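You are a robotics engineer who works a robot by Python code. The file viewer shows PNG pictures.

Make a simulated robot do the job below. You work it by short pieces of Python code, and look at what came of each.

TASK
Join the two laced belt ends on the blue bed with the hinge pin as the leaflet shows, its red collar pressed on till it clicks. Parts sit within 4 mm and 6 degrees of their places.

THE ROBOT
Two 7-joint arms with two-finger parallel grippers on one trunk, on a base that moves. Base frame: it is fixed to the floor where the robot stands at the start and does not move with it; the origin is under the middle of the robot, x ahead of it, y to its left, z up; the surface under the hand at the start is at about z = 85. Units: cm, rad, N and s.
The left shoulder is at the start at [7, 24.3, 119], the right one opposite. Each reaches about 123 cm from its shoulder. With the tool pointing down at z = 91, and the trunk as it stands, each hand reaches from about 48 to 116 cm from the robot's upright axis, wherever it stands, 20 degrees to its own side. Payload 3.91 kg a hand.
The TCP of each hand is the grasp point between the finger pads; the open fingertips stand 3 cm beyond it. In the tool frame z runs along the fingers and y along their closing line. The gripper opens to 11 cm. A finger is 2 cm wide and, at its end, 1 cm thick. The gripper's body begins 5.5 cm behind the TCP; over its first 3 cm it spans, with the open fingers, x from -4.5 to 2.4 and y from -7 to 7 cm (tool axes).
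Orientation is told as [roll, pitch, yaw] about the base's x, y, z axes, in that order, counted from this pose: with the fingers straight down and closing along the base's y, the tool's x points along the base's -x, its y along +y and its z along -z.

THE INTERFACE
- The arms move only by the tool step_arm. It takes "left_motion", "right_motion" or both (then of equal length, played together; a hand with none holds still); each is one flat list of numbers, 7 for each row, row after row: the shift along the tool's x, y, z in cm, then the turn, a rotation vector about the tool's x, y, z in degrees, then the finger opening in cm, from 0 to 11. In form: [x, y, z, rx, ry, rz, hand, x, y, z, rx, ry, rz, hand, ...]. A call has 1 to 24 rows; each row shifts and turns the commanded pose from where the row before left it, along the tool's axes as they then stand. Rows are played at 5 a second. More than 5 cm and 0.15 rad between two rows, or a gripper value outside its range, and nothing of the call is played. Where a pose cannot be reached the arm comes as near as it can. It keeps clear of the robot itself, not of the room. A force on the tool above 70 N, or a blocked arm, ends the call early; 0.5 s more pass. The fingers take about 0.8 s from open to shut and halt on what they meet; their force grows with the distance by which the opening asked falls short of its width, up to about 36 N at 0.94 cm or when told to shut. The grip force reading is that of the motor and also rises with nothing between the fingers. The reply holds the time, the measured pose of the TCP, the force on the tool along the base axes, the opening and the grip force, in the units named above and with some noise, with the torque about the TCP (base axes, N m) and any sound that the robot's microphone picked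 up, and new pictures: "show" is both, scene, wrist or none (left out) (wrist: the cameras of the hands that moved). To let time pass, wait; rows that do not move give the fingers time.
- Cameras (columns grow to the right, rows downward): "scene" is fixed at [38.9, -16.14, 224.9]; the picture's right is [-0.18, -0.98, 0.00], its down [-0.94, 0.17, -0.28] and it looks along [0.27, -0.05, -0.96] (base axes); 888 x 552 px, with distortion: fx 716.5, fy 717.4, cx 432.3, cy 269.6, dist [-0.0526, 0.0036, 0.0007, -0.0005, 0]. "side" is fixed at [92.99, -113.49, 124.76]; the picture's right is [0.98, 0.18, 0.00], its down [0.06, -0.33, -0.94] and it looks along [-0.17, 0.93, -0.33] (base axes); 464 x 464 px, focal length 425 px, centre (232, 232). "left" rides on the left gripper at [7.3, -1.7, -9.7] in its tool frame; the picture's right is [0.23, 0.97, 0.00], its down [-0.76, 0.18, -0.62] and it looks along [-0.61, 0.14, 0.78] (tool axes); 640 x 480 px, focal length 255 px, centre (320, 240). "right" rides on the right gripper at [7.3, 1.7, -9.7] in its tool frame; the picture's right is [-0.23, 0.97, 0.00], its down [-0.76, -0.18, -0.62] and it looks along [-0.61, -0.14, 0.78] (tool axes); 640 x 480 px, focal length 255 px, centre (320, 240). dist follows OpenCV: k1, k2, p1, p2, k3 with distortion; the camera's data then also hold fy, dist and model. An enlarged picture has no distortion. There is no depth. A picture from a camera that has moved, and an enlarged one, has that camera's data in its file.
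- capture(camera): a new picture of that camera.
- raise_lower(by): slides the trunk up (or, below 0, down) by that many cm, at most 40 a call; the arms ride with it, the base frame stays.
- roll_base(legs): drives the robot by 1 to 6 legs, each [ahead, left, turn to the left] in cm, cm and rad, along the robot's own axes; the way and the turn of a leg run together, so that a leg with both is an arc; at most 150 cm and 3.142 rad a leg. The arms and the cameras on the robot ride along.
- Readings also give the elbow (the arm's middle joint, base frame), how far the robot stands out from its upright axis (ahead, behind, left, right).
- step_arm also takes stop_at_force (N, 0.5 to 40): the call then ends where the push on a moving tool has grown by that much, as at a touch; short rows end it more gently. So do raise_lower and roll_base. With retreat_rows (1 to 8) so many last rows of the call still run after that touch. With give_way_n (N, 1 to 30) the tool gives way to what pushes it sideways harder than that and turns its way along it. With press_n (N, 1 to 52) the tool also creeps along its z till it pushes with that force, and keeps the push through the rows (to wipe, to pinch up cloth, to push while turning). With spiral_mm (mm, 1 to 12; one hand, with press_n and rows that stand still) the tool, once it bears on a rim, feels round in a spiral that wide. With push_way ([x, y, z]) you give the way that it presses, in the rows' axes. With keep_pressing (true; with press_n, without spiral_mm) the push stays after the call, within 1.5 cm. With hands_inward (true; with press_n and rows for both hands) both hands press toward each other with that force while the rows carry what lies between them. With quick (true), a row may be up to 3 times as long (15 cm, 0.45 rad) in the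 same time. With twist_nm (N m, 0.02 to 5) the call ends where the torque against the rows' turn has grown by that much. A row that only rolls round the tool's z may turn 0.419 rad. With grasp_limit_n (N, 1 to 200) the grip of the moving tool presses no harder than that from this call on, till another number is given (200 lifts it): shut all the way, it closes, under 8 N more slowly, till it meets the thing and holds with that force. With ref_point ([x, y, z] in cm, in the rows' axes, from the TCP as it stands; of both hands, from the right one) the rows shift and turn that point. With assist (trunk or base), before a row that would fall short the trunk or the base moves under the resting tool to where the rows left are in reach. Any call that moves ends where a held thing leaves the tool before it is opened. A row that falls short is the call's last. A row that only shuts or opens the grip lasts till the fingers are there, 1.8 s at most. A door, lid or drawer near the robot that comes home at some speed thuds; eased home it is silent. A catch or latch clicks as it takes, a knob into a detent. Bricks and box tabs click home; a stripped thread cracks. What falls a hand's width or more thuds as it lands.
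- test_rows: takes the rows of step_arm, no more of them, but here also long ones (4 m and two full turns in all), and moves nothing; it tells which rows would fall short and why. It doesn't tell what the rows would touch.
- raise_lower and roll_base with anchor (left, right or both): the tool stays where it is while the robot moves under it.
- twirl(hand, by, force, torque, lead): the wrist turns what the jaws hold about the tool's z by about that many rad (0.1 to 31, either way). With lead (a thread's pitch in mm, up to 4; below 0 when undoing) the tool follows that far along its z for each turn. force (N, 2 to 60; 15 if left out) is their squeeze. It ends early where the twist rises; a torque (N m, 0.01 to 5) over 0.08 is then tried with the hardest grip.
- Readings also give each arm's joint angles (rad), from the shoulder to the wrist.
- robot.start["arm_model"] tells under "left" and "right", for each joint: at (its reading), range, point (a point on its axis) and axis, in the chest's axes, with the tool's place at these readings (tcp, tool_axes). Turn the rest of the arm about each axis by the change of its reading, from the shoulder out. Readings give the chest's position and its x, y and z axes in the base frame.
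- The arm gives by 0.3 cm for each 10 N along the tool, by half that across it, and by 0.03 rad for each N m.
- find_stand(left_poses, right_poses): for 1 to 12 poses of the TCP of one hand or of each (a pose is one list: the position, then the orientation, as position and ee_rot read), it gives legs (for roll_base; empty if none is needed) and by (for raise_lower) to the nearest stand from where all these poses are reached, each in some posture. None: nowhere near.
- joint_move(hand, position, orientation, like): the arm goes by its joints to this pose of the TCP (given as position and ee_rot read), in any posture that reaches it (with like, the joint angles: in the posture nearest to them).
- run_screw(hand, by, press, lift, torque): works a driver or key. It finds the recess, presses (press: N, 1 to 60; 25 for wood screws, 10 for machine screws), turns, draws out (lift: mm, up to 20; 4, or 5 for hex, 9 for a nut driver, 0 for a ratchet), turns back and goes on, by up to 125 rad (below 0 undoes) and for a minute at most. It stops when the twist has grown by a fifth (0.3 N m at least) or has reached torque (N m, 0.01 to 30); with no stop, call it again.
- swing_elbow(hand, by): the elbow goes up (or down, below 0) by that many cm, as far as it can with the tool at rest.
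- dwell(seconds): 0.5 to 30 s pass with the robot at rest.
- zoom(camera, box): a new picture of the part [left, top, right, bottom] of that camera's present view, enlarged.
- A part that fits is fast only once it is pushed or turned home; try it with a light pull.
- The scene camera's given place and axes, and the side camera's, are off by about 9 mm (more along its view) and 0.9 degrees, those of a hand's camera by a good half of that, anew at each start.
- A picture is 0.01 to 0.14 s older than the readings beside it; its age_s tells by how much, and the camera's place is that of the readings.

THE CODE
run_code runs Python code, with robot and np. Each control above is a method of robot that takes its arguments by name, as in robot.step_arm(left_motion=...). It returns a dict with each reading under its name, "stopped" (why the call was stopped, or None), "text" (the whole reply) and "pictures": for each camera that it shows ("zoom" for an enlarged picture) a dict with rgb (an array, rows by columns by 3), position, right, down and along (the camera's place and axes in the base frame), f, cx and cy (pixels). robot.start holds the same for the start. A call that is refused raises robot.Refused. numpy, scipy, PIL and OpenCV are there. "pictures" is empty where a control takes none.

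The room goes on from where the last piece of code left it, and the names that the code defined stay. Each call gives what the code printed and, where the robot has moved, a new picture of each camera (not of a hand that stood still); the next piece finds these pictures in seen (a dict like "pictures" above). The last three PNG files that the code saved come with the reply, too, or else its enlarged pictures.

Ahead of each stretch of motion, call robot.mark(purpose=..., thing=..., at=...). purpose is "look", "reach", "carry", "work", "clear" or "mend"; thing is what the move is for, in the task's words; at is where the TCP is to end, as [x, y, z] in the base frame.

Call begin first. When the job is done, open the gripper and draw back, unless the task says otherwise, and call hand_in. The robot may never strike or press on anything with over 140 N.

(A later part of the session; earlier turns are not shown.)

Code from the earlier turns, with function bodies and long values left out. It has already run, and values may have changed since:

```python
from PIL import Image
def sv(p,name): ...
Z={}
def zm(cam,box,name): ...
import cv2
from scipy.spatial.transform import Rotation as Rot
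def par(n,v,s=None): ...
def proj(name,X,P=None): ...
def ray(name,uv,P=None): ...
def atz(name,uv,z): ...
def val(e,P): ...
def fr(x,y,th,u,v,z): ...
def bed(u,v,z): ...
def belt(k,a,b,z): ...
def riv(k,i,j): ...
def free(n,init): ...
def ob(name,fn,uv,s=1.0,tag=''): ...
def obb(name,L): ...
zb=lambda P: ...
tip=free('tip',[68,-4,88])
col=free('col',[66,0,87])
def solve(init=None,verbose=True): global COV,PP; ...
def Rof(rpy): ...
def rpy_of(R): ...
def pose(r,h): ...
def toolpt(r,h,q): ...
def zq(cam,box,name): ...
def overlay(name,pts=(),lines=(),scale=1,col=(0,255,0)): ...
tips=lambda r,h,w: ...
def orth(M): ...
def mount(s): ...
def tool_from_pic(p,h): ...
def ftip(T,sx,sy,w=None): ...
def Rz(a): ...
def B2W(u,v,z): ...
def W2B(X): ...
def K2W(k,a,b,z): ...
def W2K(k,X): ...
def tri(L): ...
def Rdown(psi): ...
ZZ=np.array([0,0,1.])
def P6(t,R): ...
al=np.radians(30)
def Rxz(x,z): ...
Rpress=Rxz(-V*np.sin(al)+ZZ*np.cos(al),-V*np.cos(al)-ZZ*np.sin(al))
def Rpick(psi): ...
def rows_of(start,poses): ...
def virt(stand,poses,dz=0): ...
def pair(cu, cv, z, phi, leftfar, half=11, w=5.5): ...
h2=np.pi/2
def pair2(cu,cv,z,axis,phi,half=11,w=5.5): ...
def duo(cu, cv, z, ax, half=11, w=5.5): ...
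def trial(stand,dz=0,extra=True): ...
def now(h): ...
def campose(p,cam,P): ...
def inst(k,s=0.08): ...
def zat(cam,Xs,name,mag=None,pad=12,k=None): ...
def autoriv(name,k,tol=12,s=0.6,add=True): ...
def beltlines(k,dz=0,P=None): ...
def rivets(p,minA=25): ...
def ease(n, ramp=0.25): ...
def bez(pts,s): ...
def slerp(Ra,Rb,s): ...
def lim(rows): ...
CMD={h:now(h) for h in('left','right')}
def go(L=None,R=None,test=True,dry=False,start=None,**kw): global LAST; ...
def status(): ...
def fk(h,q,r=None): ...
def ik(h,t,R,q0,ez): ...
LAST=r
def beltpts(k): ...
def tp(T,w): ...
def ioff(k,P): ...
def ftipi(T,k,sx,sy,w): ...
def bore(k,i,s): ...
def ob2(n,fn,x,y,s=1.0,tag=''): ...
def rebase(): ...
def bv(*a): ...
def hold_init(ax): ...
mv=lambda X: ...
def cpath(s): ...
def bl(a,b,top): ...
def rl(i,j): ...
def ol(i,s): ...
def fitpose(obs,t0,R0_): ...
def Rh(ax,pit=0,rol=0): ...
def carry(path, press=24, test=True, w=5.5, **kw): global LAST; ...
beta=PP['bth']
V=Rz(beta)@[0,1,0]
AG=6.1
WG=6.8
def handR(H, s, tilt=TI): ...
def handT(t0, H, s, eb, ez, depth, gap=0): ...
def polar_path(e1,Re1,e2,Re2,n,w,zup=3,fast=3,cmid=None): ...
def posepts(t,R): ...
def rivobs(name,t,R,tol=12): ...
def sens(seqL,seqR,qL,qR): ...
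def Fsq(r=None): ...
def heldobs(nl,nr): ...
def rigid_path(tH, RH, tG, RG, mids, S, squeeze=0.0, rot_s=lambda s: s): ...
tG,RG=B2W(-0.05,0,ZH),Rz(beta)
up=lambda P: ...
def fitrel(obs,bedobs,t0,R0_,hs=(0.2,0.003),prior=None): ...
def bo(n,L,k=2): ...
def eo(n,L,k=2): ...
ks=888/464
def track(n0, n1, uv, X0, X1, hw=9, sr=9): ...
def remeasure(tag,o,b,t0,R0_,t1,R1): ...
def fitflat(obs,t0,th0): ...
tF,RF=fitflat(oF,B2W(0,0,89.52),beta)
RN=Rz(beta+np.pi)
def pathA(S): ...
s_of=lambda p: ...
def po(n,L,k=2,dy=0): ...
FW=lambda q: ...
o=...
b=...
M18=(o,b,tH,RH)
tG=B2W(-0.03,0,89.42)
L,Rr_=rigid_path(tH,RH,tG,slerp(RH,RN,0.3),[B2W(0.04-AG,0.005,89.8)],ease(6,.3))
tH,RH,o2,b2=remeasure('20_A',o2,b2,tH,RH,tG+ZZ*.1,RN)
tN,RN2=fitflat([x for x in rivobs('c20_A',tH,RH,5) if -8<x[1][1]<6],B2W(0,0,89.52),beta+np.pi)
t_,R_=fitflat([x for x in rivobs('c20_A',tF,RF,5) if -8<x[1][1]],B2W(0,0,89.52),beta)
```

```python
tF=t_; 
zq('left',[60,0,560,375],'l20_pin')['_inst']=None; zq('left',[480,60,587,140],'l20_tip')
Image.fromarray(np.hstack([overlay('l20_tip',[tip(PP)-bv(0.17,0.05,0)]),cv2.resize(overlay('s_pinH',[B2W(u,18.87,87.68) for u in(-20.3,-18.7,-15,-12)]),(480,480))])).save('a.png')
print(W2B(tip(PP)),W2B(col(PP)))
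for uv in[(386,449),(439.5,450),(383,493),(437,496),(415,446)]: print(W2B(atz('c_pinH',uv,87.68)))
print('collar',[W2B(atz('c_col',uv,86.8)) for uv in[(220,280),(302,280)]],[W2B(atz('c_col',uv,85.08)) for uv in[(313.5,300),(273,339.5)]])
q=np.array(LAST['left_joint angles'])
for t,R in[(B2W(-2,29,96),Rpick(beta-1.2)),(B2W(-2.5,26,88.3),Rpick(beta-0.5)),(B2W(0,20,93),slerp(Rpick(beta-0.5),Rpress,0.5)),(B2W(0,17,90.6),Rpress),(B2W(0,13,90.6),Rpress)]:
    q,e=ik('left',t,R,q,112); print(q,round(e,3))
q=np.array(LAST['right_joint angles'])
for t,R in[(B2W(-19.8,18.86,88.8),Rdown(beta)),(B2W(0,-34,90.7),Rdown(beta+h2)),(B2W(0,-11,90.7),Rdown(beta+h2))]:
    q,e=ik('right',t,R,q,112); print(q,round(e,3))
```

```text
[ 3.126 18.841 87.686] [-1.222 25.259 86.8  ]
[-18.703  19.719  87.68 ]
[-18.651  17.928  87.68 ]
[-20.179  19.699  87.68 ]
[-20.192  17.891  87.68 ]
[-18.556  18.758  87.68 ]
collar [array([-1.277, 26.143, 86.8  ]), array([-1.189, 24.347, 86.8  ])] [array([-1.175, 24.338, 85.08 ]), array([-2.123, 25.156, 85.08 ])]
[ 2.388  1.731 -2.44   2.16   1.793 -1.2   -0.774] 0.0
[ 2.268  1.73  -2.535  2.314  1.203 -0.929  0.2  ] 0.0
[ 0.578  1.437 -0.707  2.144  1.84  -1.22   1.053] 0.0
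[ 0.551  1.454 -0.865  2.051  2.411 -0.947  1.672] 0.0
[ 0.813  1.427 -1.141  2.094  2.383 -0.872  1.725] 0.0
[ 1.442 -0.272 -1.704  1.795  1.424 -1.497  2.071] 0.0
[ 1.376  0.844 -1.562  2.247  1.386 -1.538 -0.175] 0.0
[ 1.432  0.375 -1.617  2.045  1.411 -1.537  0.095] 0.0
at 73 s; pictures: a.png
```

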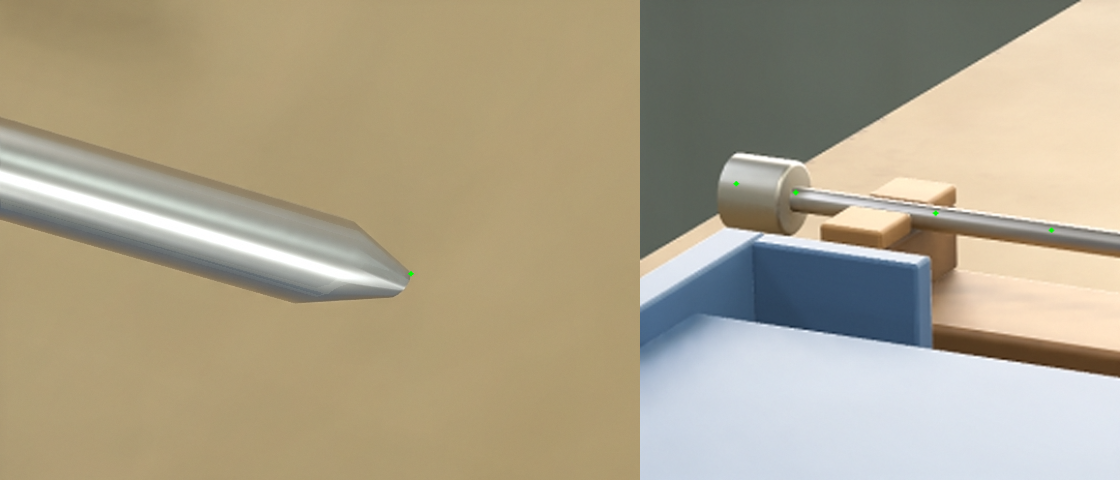

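```python
save=dict(CMD)
rel=[(0.4,0.0),(0.85,0.05),(1.35,0.3),(1.7,1.3),(1.9,2.7)]
L=[(CMD['left'][0]+V*a+ZZ*z,CMD['left'][1],WG) for a,z in rel]; Rr_=[(CMD['right'][0]-V*a+ZZ*z,CMD['right'][1],WG) for a,z in rel]
UP=-19.8
pl0,pr0=L[-1][0],Rr_[-1][0]; el=B2W(-1.5,25.5,96); er=B2W(UP,18.8,93.0); Rl=Rdown(beta-0.5)
for s,s2 in zip(ease(19,.25),ease(19,.2)):
    s=0.03+0.97*s
    L.append((bez([pl0,pl0+ZZ*4,el+ZZ*1,el],s),slerp(CMD['left'][1],Rl,s2),WG if s<0.3 else 4.5))
    Rr_.append((bez([pr0,pr0+ZZ*5,er+ZZ*4-V*2,er],s),slerp(CMD['right'][1],Rdown(beta),s2),WG if s<0.3 else 4.5))
for a,b in list(zip(L,Rr_))[4::2]: print(W2B(a[0]),W2B(b[0]))
PSI=beta+0.3
LA=L[3::4]+[(B2W(-3,25,92),Rpick(PSI),4),(B2W(-2.4,25,88.0),Rpick(PSI),4),(B2W(-2.4,23,93),slerp(Rpick(PSI),Rpress,.3),4),(B2W(0,16,90.8),Rpress,4),(B2W(0,13,90.8),Rpress,4)]
RA_=Rr_[3::4]+[(B2W(0,-34,91),Rdown(beta+h2),4)]+[(B2W(0,-11,90.7),Rdown(beta+h2),4)]*4
go(LA,RA_,dry=True)
```

```text
[-6.531 12.295 93.467] [ -6.259 -12.194  93.527]
[-6.45  12.506 94.293] [ -6.476 -11.729  94.543]
[-6.134 13.336 95.157] [-7.327 -9.898 95.551]
[-5.464 15.096 95.952] [-9.132 -5.991 96.361]
[-4.603 17.356 96.439] [-11.449  -0.931  96.674]
[-3.668 19.809 96.665] [-13.964   4.63   96.539]
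[-2.777 22.148 96.674] [-16.363  10.045  96.002]
[-2.046 24.068 96.513] [-18.331  14.661  95.11 ]
[-1.608 25.217 96.246] [-19.51   17.701  93.986]
[-1.504 25.49  96.047] [-19.79   18.684  93.189]
{'left_motion': (11, (np.float64(7.72), np.float64(1.352))), 'right_motion': (11, (np.float64(56.43), np.float64(1.571)))}
every row is in reach
at 73 s; pictures: scene, side
```

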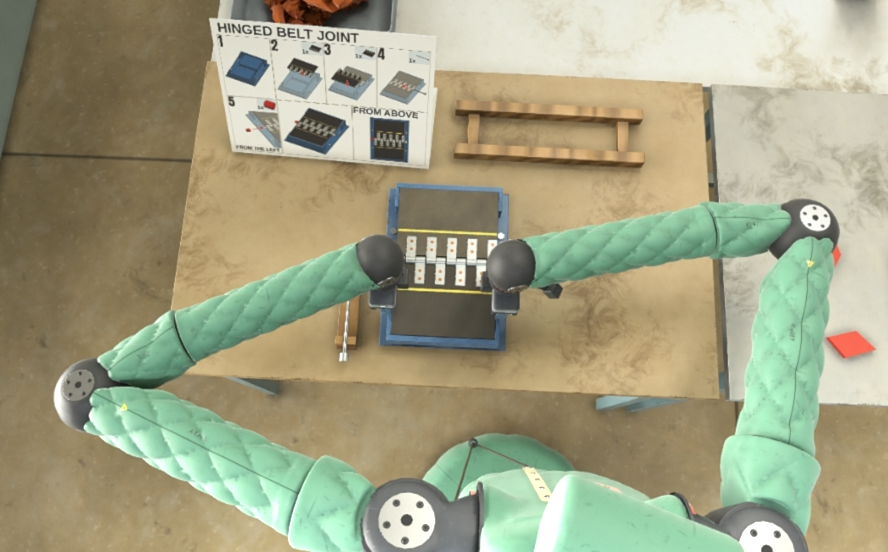

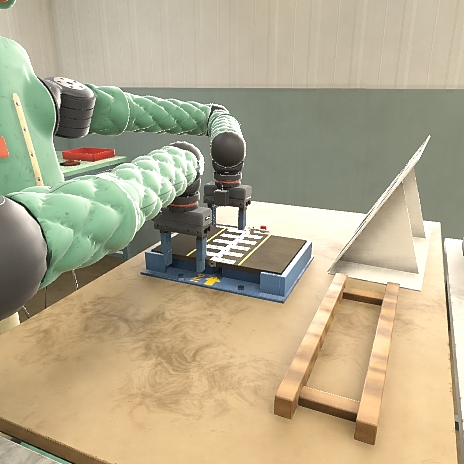

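```python
robot.mark(purpose='reach',thing='hinge pin',at=[float(x) for x in B2W(UP,18.8,88.9)])
r=go(L,Rr_)
T21={h:now(h) for h in('left','right')}
pinpts=[B2W(u,18.8+dv,87.66) for u in(-20.2,-18.65) for dv in(-0.9,0.9)]+[B2W(u,18.8,87.66) for u in(-17,-14,-11)]
zq('right',[240,140,427,280],'r21_pin'); zat('left',[col(PP)],'l21_col',mag=4); zq('scene',[300,310,400,372],'c21_pin'); zq('side',[170,180,230,240],'s21_pin')
Image.fromarray(overlay('r21_pin',pinpts+tp(T21['right'],4.5),scale=2)).save('a.png')
circ=[col(PP)+0.9*np.array([np.cos(a),np.sin(a),0]) for a in np.arange(8)*np.pi/4]
Image.fromarray(np.hstack([overlay('l21_col',circ+[col(PP)]),cv2.resize(overlay('s21_pin',pinpts+tp(T21['right'],4.5)),(480,480))])).save('b.png')
```

```text
{'left_motion': (24, (np.float64(1.41), np.float64(0.065))), 'right_motion': (24, (np.float64(3.08), np.float64(0.097)))}
time_s: 79.2
left_position: [79.88, -0.22, 95.99]
left_ee_rot: [0.002, -0.002, -0.722]
left_wrist_force: [-0.3, -0.2, -0.5]
left_moment: [0.02, 0.0, -0.01]
left_width: 4.43
left_gripper_force: 0.0
left_joint angles: [1.189, 1.471, -1.241, 2.246, 1.497, -1.553, 0.279]
left_elbow: [48.87, 39.21, 116.8]
right_position: [60.18, -2.8, 93.21]
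right_ee_rot: [-0.005, 0.003, -0.216]
right_wrist_force: [-0.1, -0.5, -0.5]
right_moment: [0.0, 0.01, -0.04]
right_width: 4.51
right_gripper_force: 0.1
right_joint angles: [1.372, -0.271, -1.581, 1.826, 1.391, -1.66, 2.077]
right_elbow: [69.94, -52.01, 109.3]
left joints allow a turn about the tool's z of: [3.142, -2.618]
right joints allow a turn about the tool's z of: [1.047, -5.061]
trunk travel left (down, up): [-63.5, 30.5]
robot x, y, heading: [15.69, -32.83, -0.229]
stands out: [67.0, 27.0, 87.1, 31.9]
chest position: [16.8, -32.4, 118.95]
chest axes: [[0.9734, -0.229, -0.0072], [0.229, 0.9734, -0.0064], [0.0085, 0.0046, 1.0]]
left bed-frame [-1.259 25.309 96.119] meas-cmd [ 0.241 -0.191  0.119] rot err [ 0.002 -0.003  0.001] F [-0.249 -0.261 -0.5  ]
right bed-frame [-19.808  18.652  93.146] meas-cmd [-0.008 -0.148  0.146] rot err [-0.004  0.003  0.005] F [ 0.013 -0.51  -0.5  ]
at 79 s; pictures: scene, right, left, side, a.png, b.png
```

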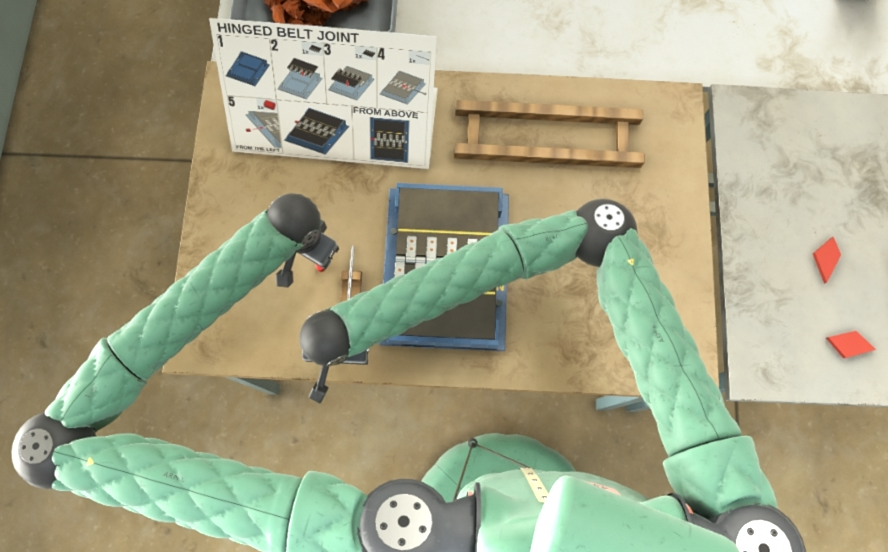

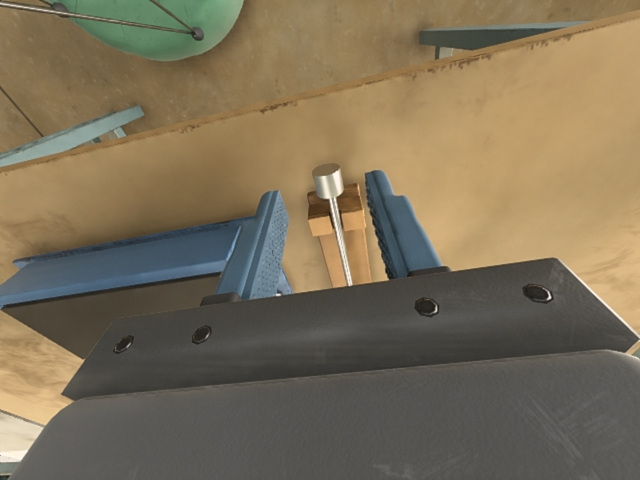

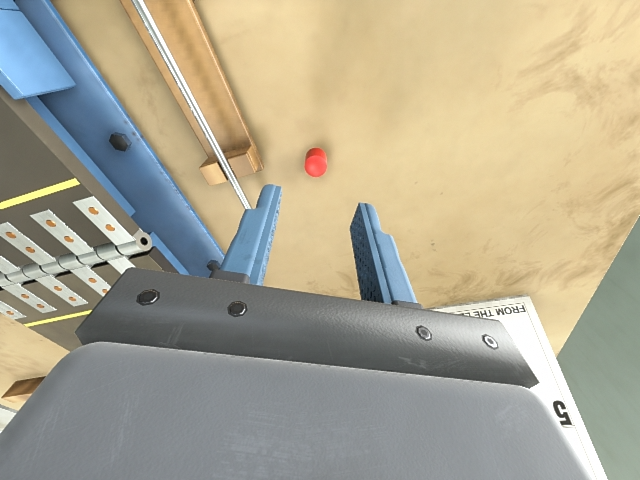

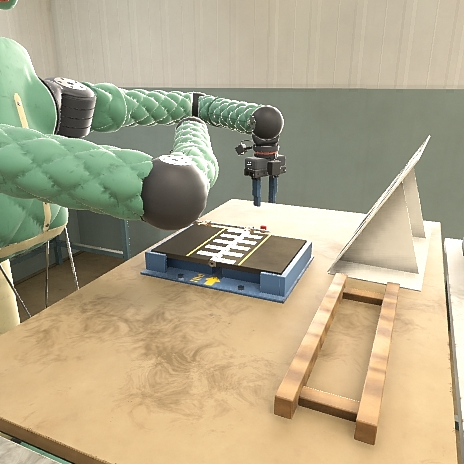

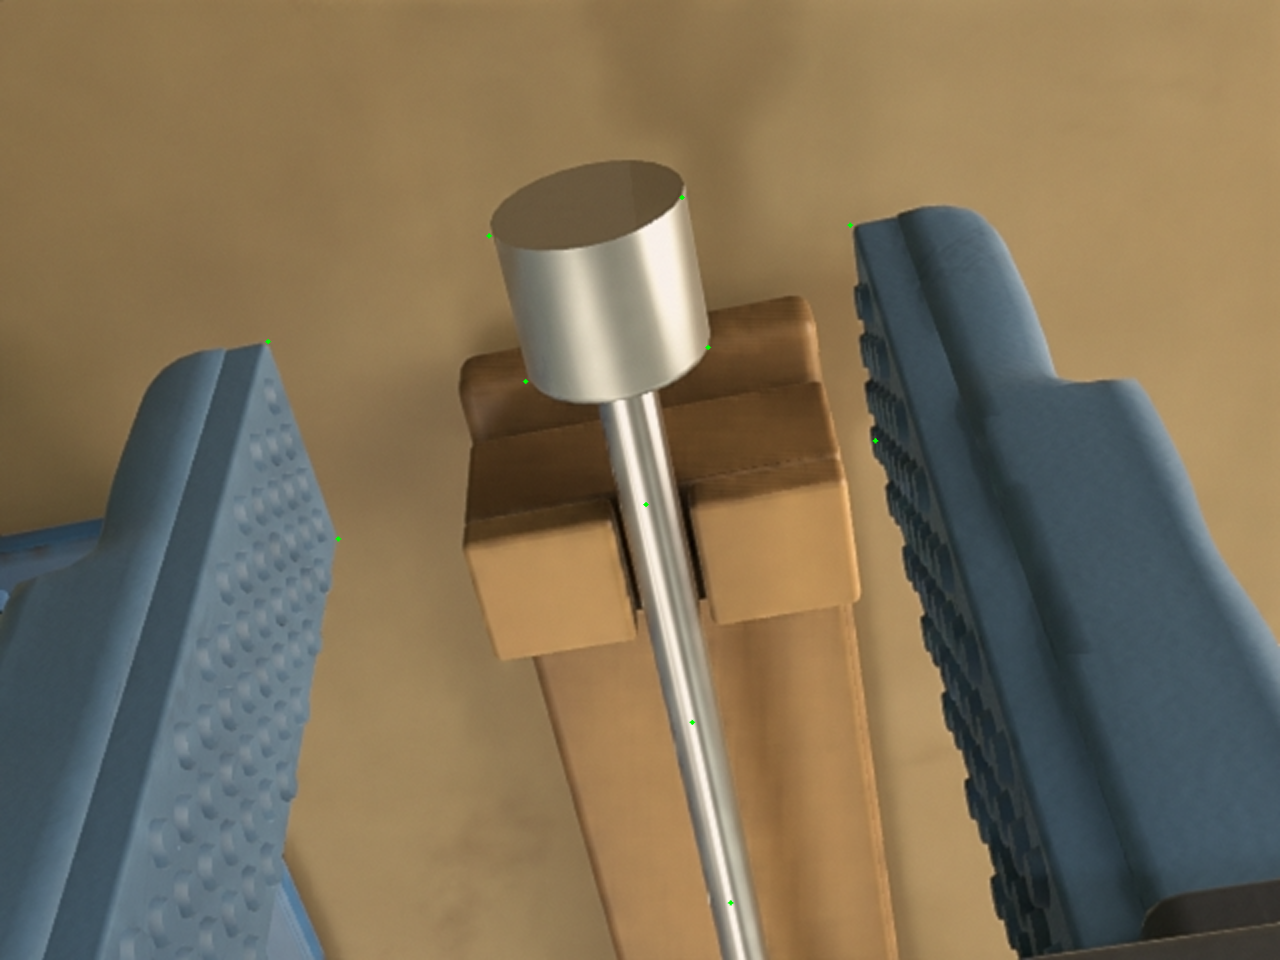

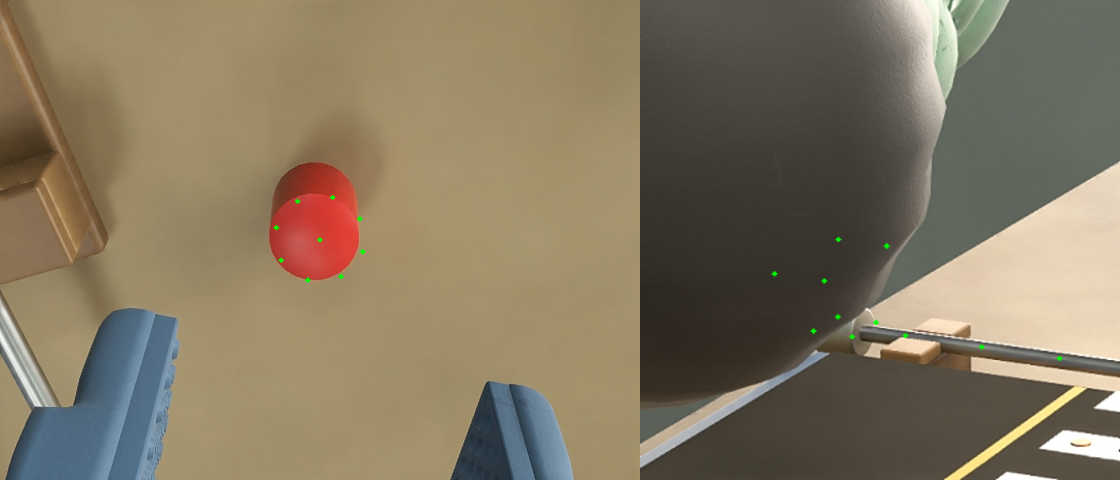

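```python
tr=B2W(-19.88,18.93,88.65); Rr=Rot.from_rotvec(bv(0.003,-0.002,-0.004)).as_matrix()@Rdown(beta)
Rr_=[(bez([CMD['right'][0],tr],s),slerp(CMD['right'][1],Rr,s),4.5) for s in ease(5,.4)]+[(tr,Rr,0)]*2
r=go(None,Rr_)
T22=now('right'); zq('right',[240,140,427,280],'r22_pin'); Image.fromarray(overlay('r22_pin',pinpts)).save('a.png')
```

```text
{'right_motion': (7, (np.float64(1.21), np.float64(0.001)))}
time_s: 81.2
left_position: [79.89, -0.21, 95.98]
left_ee_rot: [0.002, -0.002, -0.722]
left_wrist_force: [0.7, -0.3, 0.5]
left_mean force: [-0.09, -0.41, 0.1]
left_moment: [-0.01, -0.02, -0.01]
left_width: 4.43
left_gripper_force: 0.1
left_joint angles: [1.189, 1.471, -1.241, 2.246, 1.497, -1.553, 0.279]
left_elbow: [48.87, 39.21, 116.8]
right_position: [60.18, -2.59, 88.87]
right_ee_rot: [0.002, -0.002, -0.228]
right_wrist_force: [-0.1, 0.0, -0.4]
right_mean force: [0.43, 0.24, 0.23]
right_moment: [0.01, 0.03, 0.01]
right_width: 1.66
right_gripper_force: 35.9
right_joint angles: [1.332, -0.265, -1.639, 1.812, 1.333, -1.62, 2.075]
right_elbow: [69.15, -52.21, 106.58]
right joints allow a turn about the tool's z of: [1.047, -5.061]
trunk travel left (down, up): [-63.5, 30.5]
robot x, y, heading: [15.69, -32.83, -0.229]
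stands out: [66.6, 27.0, 87.1, 31.9]
chest position: [16.8, -32.39, 118.95]
chest axes: [[0.9734, -0.229, -0.0072], [0.229, 0.9734, -0.0066], [0.0085, 0.0047, 1.0]]
left bed-frame [-1.252 25.32  96.109] meas-cmd [ 0.248 -0.18   0.109] rot err [ 0.001 -0.003  0.001] F [ 0.749 -0.138  0.5  ]
right bed-frame [-19.893  18.822  88.838] meas-cmd [-0.013 -0.108  0.188] rot err [-0.001  0.     0.   ] F [-0.098 -0.022 -0.4  ]
at 81 s; pictures: scene, right, side, a.png
```

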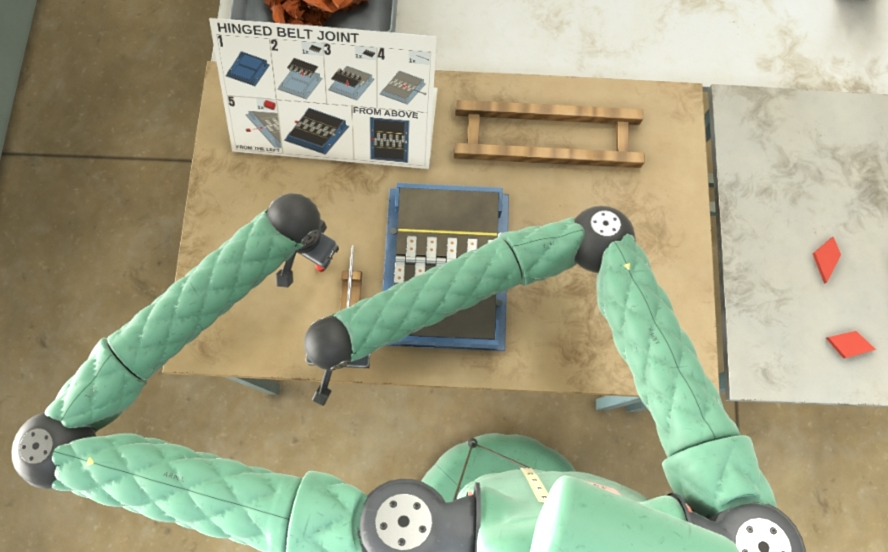

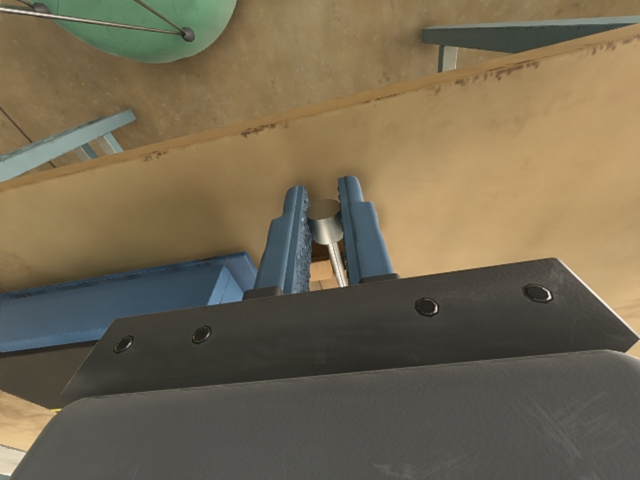

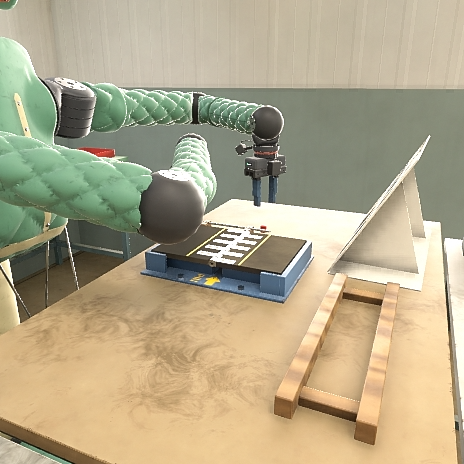

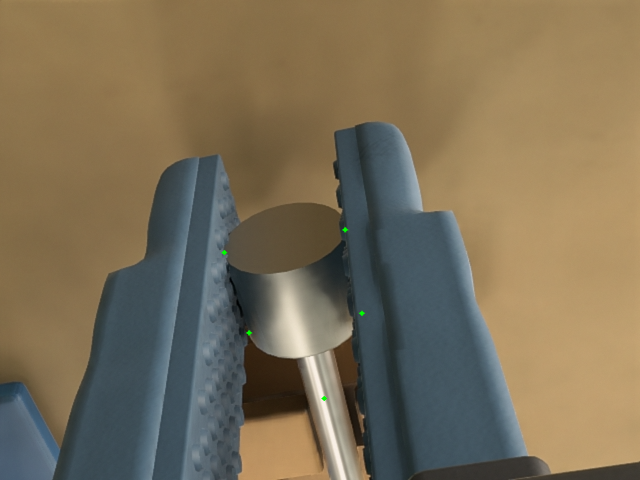

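```python
robot.mark(purpose='carry',thing='hinge pin',at=[float(x) for x in B2W(0,-34,90.7)])
t0_=CMD['right'][0]
r=go(None,[(t0_+ZZ*5*s-V*0.8*s**3,CMD['right'][1],0) for s in ease(6,.4)])
X=tip(PP)+ZZ*5-V*0.8
zat('side',[X],'s23_tip',mag=6); zat('scene',[X],'c23_tip',mag=6)
Image.fromarray(np.hstack([cv2.resize(overlay('s23_tip',[X]),(549,549)),overlay('c23_tip',[X])])).save('a.png')
```

```text
{'right_motion': (6, (np.float64(1.19), np.float64(0.0)))}
time_s: 82.9
left_position: [79.89, -0.21, 95.98]
left_ee_rot: [0.002, -0.002, -0.722]
left_wrist_force: [0.4, -0.4, -0.7]
left_moment: [0.02, -0.01, -0.02]
left_width: 4.43
left_gripper_force: 0.2
left_joint angles: [1.189, 1.471, -1.241, 2.246, 1.497, -1.552, 0.279]
left_elbow: [48.87, 39.21, 116.8]
right_position: [59.97, -3.43, 93.83]
right_ee_rot: [0.002, 0.0, -0.228]
right_wrist_force: [0.7, 0.0, -0.9]
right_moment: [0.02, 0.02, 0.02]
right_width: 1.66
right_gripper_force: 35.8
right_joint angles: [1.377, -0.258, -1.573, 1.847, 1.393, -1.663, 2.093]
right_elbow: [70.08, -52.97, 109.2]
right joints allow a turn about the tool's z of: [1.047, -5.061]
trunk travel left (down, up): [-63.5, 30.5]
robot x, y, heading: [15.69, -32.83, -0.229]
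stands out: [67.2, 27.0, 87.1, 31.8]
chest position: [16.81, -32.4, 118.99]
chest axes: [[0.9734, -0.229, -0.0072], [0.229, 0.9734, -0.0064], [0.0085, 0.0046, 1.0]]
left bed-frame [-1.251 25.32  96.119] meas-cmd [ 0.249 -0.18   0.119] rot err [ 0.001 -0.003  0.001] F [ 0.478 -0.302 -0.7  ]
right bed-frame [-19.841  17.889  93.856] meas-cmd [ 0.039 -0.241  0.206] rot err [-0.002  0.002 -0.001] F [ 0.683  0.154 -0.9  ]
at 83 s; pictures: scene, right, side, a.png
```

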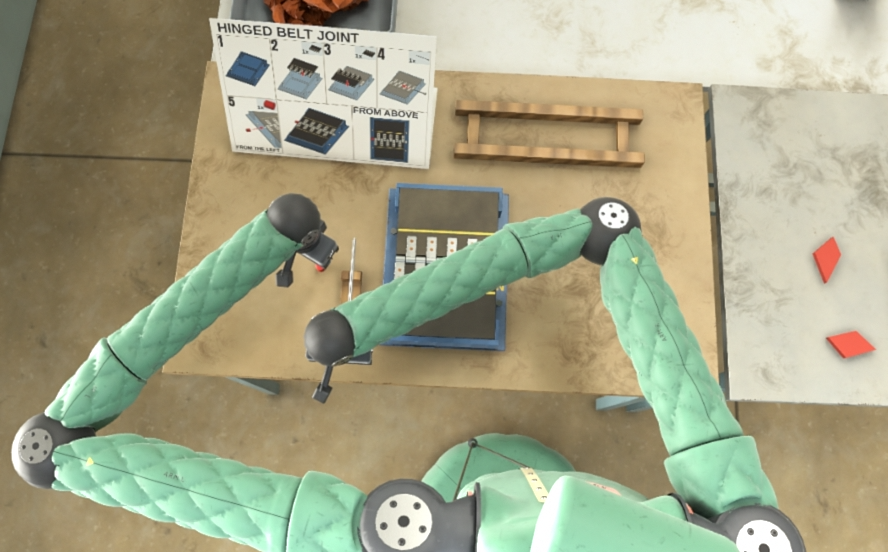

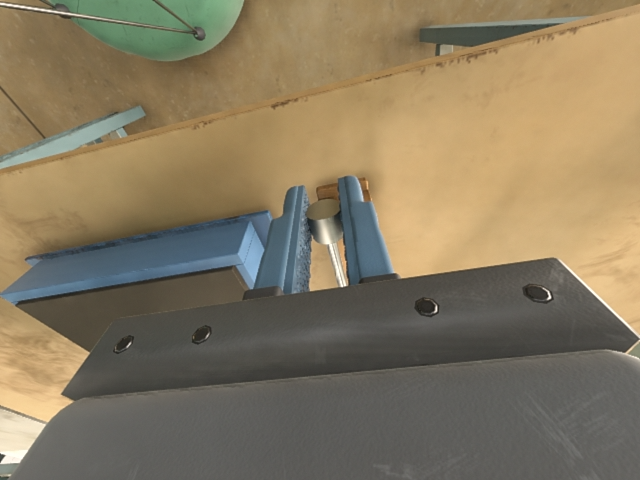

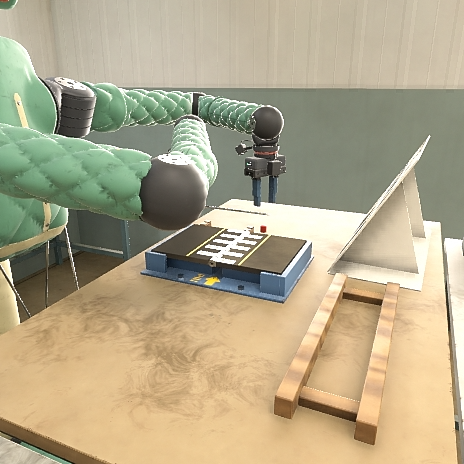

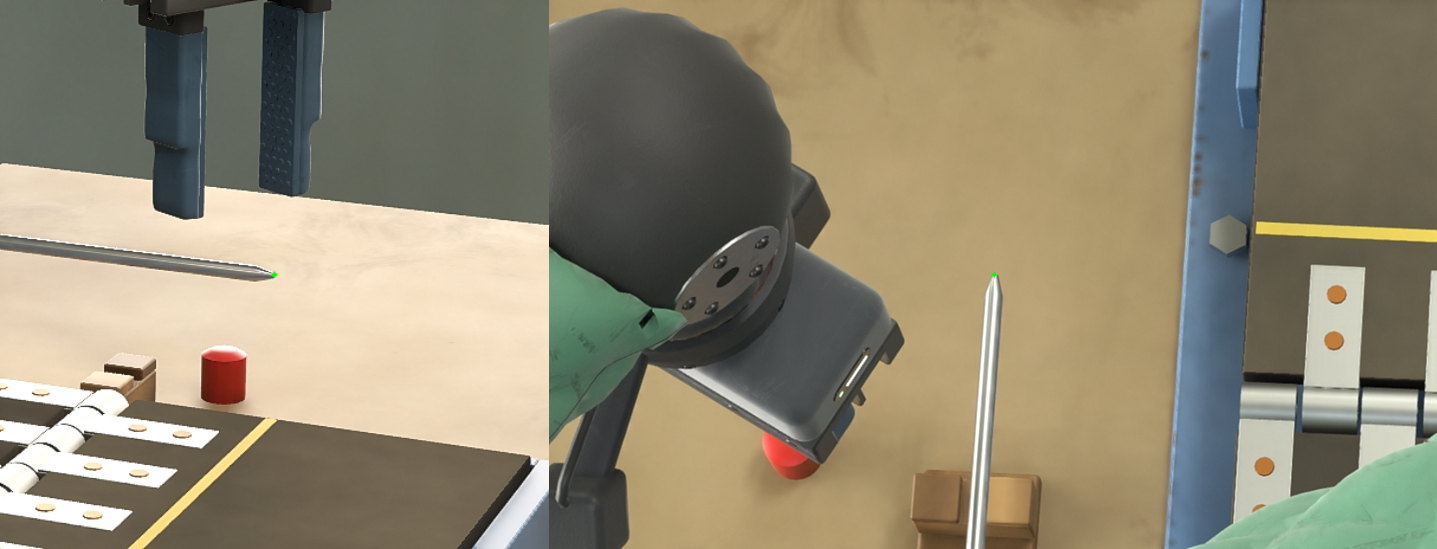

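```python
qtip=CMD['right'][1].T@(X-CMD['right'][0]); print(qtip)
Rr0=CMD['right'][1]; Xe=B2W(-0.04,-11.3,89.55)
mC=np.array([0.725,0,3.39]); dC=np.array([np.sin(al),0,np.cos(al)])
Rc=Rpick(PSI); colb=col(PP).copy(); colb[2]=85.08
gC=colb-Rc@mC; elv=gC+ZZ*3.2-Rc[:,2]*0.8
L=[];Rr_=[]
e=ease(22,.3)
for i,s in enumerate(e):
    R=Rz(h2*min(1,s*1.05))@Rr0; Xt=bez([X,B2W(4,0,96),B2W(0,-15,96.5),B2W(0,-13,93),Xe],s); Rr_.append((Xt-R@qtip,R,0))
    s2=0 if i<8 else ease(14,.3)[i-8]
    L.append((bez([CMD['left'][0],elv],s2),slerp(CMD['left'][1],Rc,s2),4.5))
    if i%2: print(W2B(Xt),W2B(Rr_[-1][0]))
r=go(L,Rr_)
```

```text
[-23.004   0.      1.01 ]
[ 3.214 15.544 93.128] [-19.759  14.307  94.092]
[ 3.21  10.724 93.887] [-19.467   6.847  94.851]
[ 2.873  4.135 94.693] [-18.794  -3.6    95.657]
[ 2.241 -1.97  95.108] [-17.562 -13.681  96.072]
[ 1.53  -6.664 95.037] [-15.687 -21.924  96.001]
[ 0.887 -9.874 94.509] [-13.117 -28.128  95.474]
[  0.401 -11.662  93.58 ] [ -9.879 -32.244  94.544]
[  0.108 -12.227  92.324] [ -6.074 -34.388  93.288]
[ -0.009 -11.958  90.984] [ -2.272 -34.852  91.949]
[ -0.034 -11.537  90.032] [ -0.123 -34.543  90.996]
[ -0.04 -11.3   89.55] [ -0.129 -34.306  90.514]
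{'left_motion': (22, (np.float64(0.36), np.float64(0.086))), 'right_motion': (22, (np.float64(5.56), np.float64(0.096)))}
Traceback (most recent call last):
  File "code66", line 14, in <module>
    r=go(L,Rr_)
  File "code24", line 11, in go
    r=robot.step_arm(**a,**kw); LAST=r
Refused: row 6 steps farther than a row can; nothing moved
at 83 s; pictures: scene, side
```

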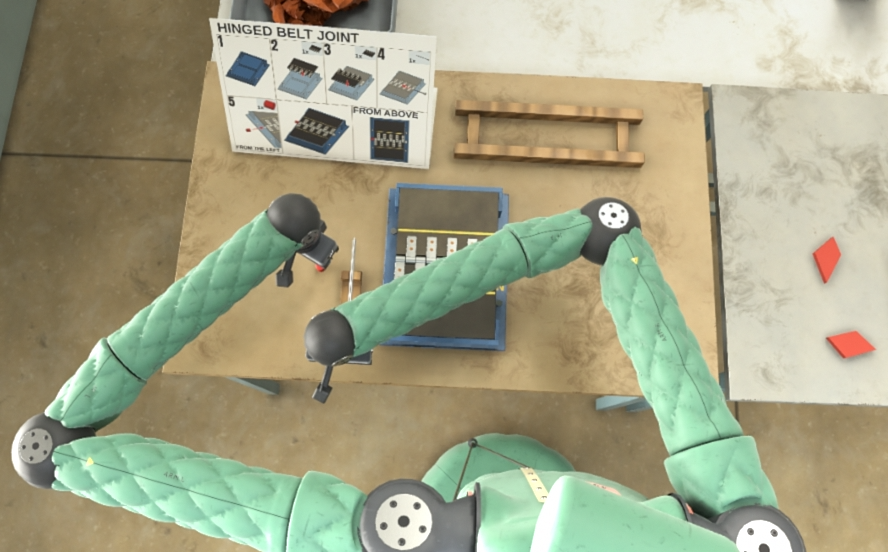

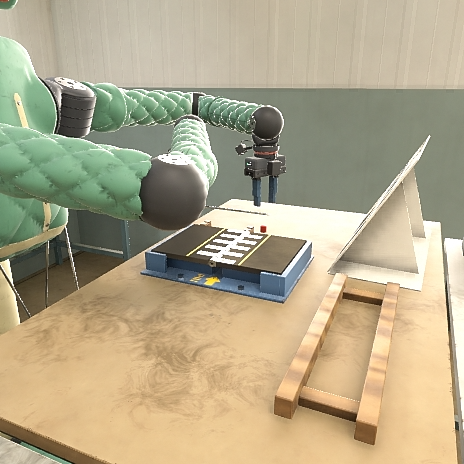

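```python
def pp_(s):
    R=Rz(h2*min(1,s*1.08))@Rr0; Xt=bez([X,B2W(4,0,96),B2W(0,-15,96.5),B2W(0,-13,93),Xe],s); return Xt-R@qtip,R,0
ss=np.linspace(0,1,200); P_=np.array([pp_(s)[0] for s in ss]); cum=np.r_[0,np.cumsum(np.linalg.norm(np.diff(P_,axis=0),axis=1))]; cum=0.7*cum/cum[-1]+0.3*ss
Rr_=[pp_(float(np.interp(p,cum,ss))) for p in ease(24,.25)]
L=[(bez([CMD['left'][0],elv],s2),slerp(CMD['left'][1],Rc,s2),4.5) for s2 in [0]*9+list(ease(15,.3))]
r=go(L,Rr_)
Xb=B2W(-0.06,-9.87,89.52)
def look_tip(tag,X):
    zat('side',[X,Xb],'s'+tag,mag=8); zat('scene',[X,Xb],'c'+tag,mag=12)
    Image.fromarray(np.hstack([overlay('s'+tag,[X,Xb],scale=2)[190:739],overlay('c'+tag,[X,Xb])[:,200:700]])).save('a.png')
look_tip('24_tip',Xe)
zat('side',[Xe,Xe-V*24],'s24_pin'); zat('scene',[Xe,Xe-V*24],'c24_pin')
ax_pts=[Xe-V*k for k in(0,5,10,15,20)]
Image.fromarray(overlay('s24_pin',ax_pts,scale=2)).save('b.png'); Image.fromarray(overlay('c24_pin',ax_pts)).save('c.png')
```

```text
{'left_motion': (24, (np.float64(0.34), np.float64(0.081))), 'right_motion': (24, (np.float64(3.7), np.float64(0.117)))}
time_s: 88.0
left_position: [78.68, -0.7, 92.34]
left_ee_rot: [0.0, -0.521, 0.075]
left_wrist_force: [-0.4, 0.2, 0.2]
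left_moment: [-0.03, -0.06, 0.0]
left_width: 4.43
left_gripper_force: 0.0
left_joint angles: [1.058, 1.581, -1.314, 2.447, 0.857, -1.236, 1.321]
left_elbow: [43.4, 40.99, 118.22]
right_position: [67.54, -58.96, 90.83]
right_ee_rot: [0.0, 0.0, 1.34]
right_wrist_force: [0.1, -0.5, -0.4]
right_moment: [-0.07, 0.03, -0.01]
right_width: 1.66
right_gripper_force: 35.8
right_joint angles: [1.424, 0.853, -1.606, 2.272, 1.398, -1.52, -0.145]
right_elbow: [45.15, -104.19, 113.19]
left joints allow a turn about the tool's z of: [4.189, -1.571]
right joints allow a turn about the tool's z of: [3.142, -2.793]
trunk travel left (down, up): [-63.5, 30.5]
robot x, y, heading: [15.69, -32.83, -0.229]
stands out: [62.1, 27.0, 86.9, 70.4]
chest position: [16.65, -32.92, 118.9]
chest axes: [[0.9734, -0.229, -0.0065], [0.229, 0.9734, -0.0016], [0.0067, 0.0001, 1.0]]
left bed-frame [-2.523 24.672 92.351] meas-cmd [ 0.1   -0.153  0.08 ] rot err [ 0.001  0.001 -0.005] F [-0.434  0.107  0.2  ]
right bed-frame [ -0.233 -34.681  90.767] meas-cmd [-0.104 -0.375  0.253] rot err [-0.001 -0.003 -0.003] F [ 0.208 -0.466 -0.4  ]
at 88 s; pictures: scene, right, left, side, a.png, b.png, c.png
```

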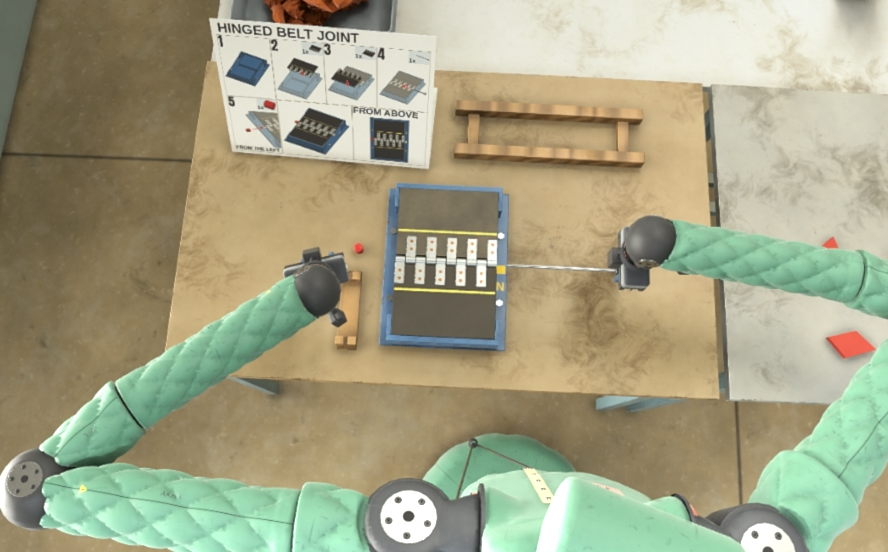

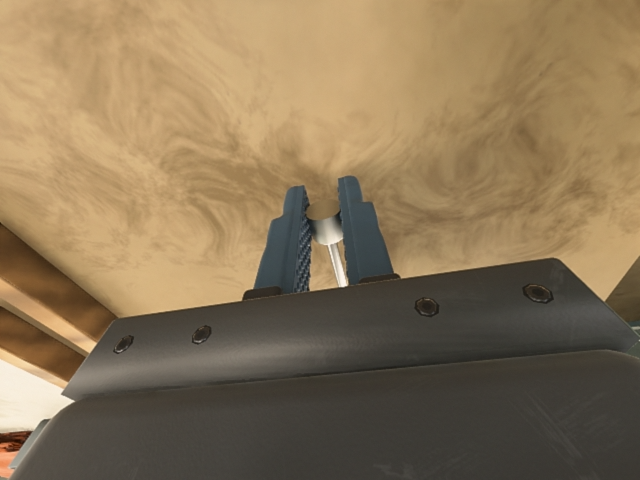

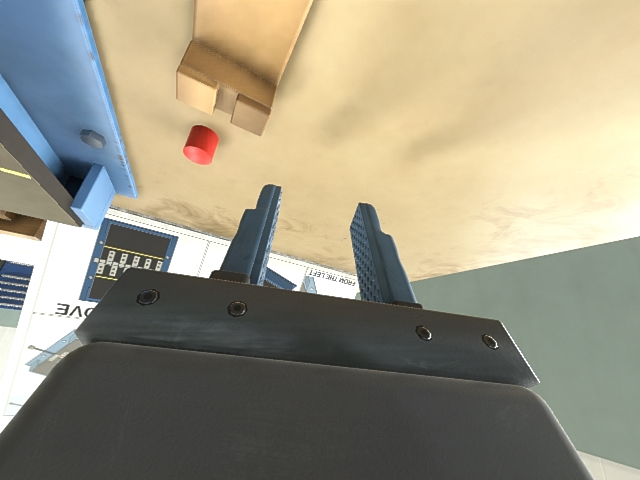

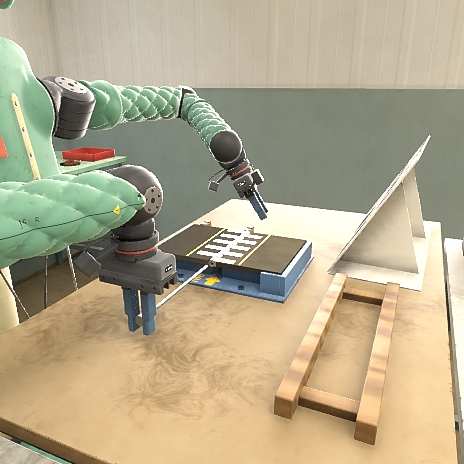

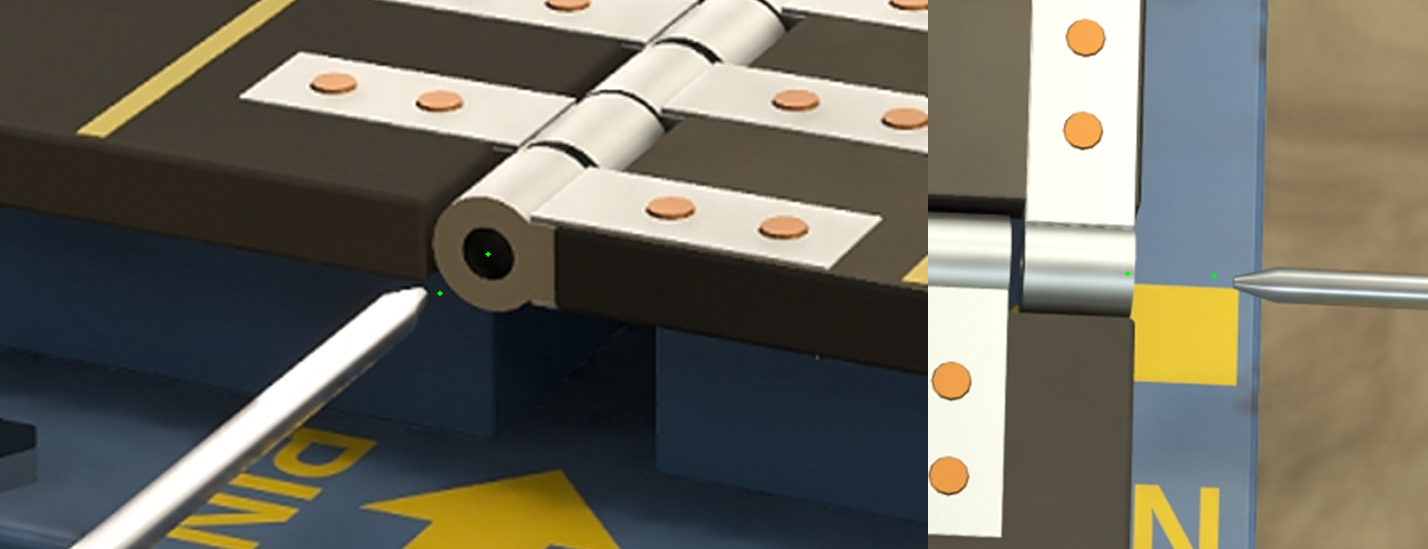

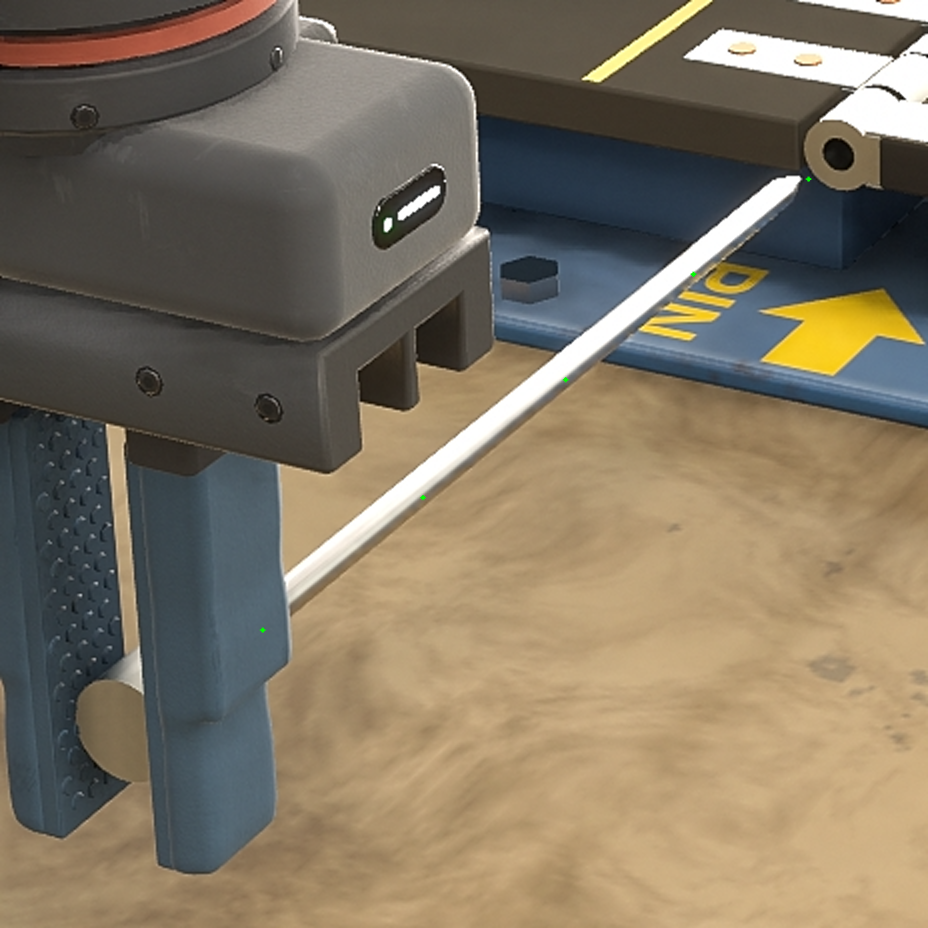

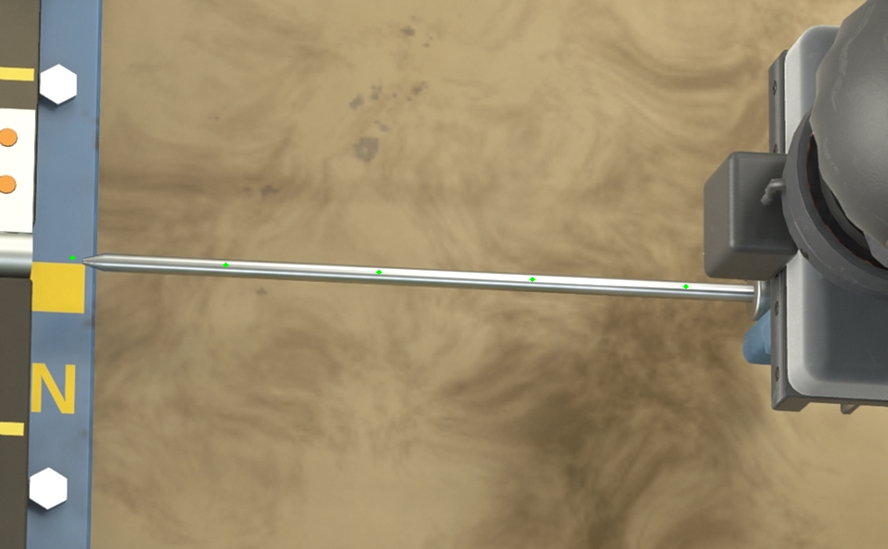

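```python
T24={h:now(h) for h in('left','right')}
zq('left',[147,105,254,185],'l24_col'); zq('scene',[325,225,400,285],'c24_col'); zq('side',[225,185,290,250],'s24_col')
sv(Z['l24_col'],'a.png'); sv(Z['c24_col'],'b.png'); sv(Z['s24_col'],'c.png')
Xt,e=tri([('s24_tip',(423/2,(291+190)/2)),('c24_tip',(1234-928+200,282))]); print('tip',W2B(Xt),e)
```

```text
tip [ -0.147 -11.603  89.681] [0.019, 0.019]
at 88 s; pictures: a.png, b.png, c.png
```

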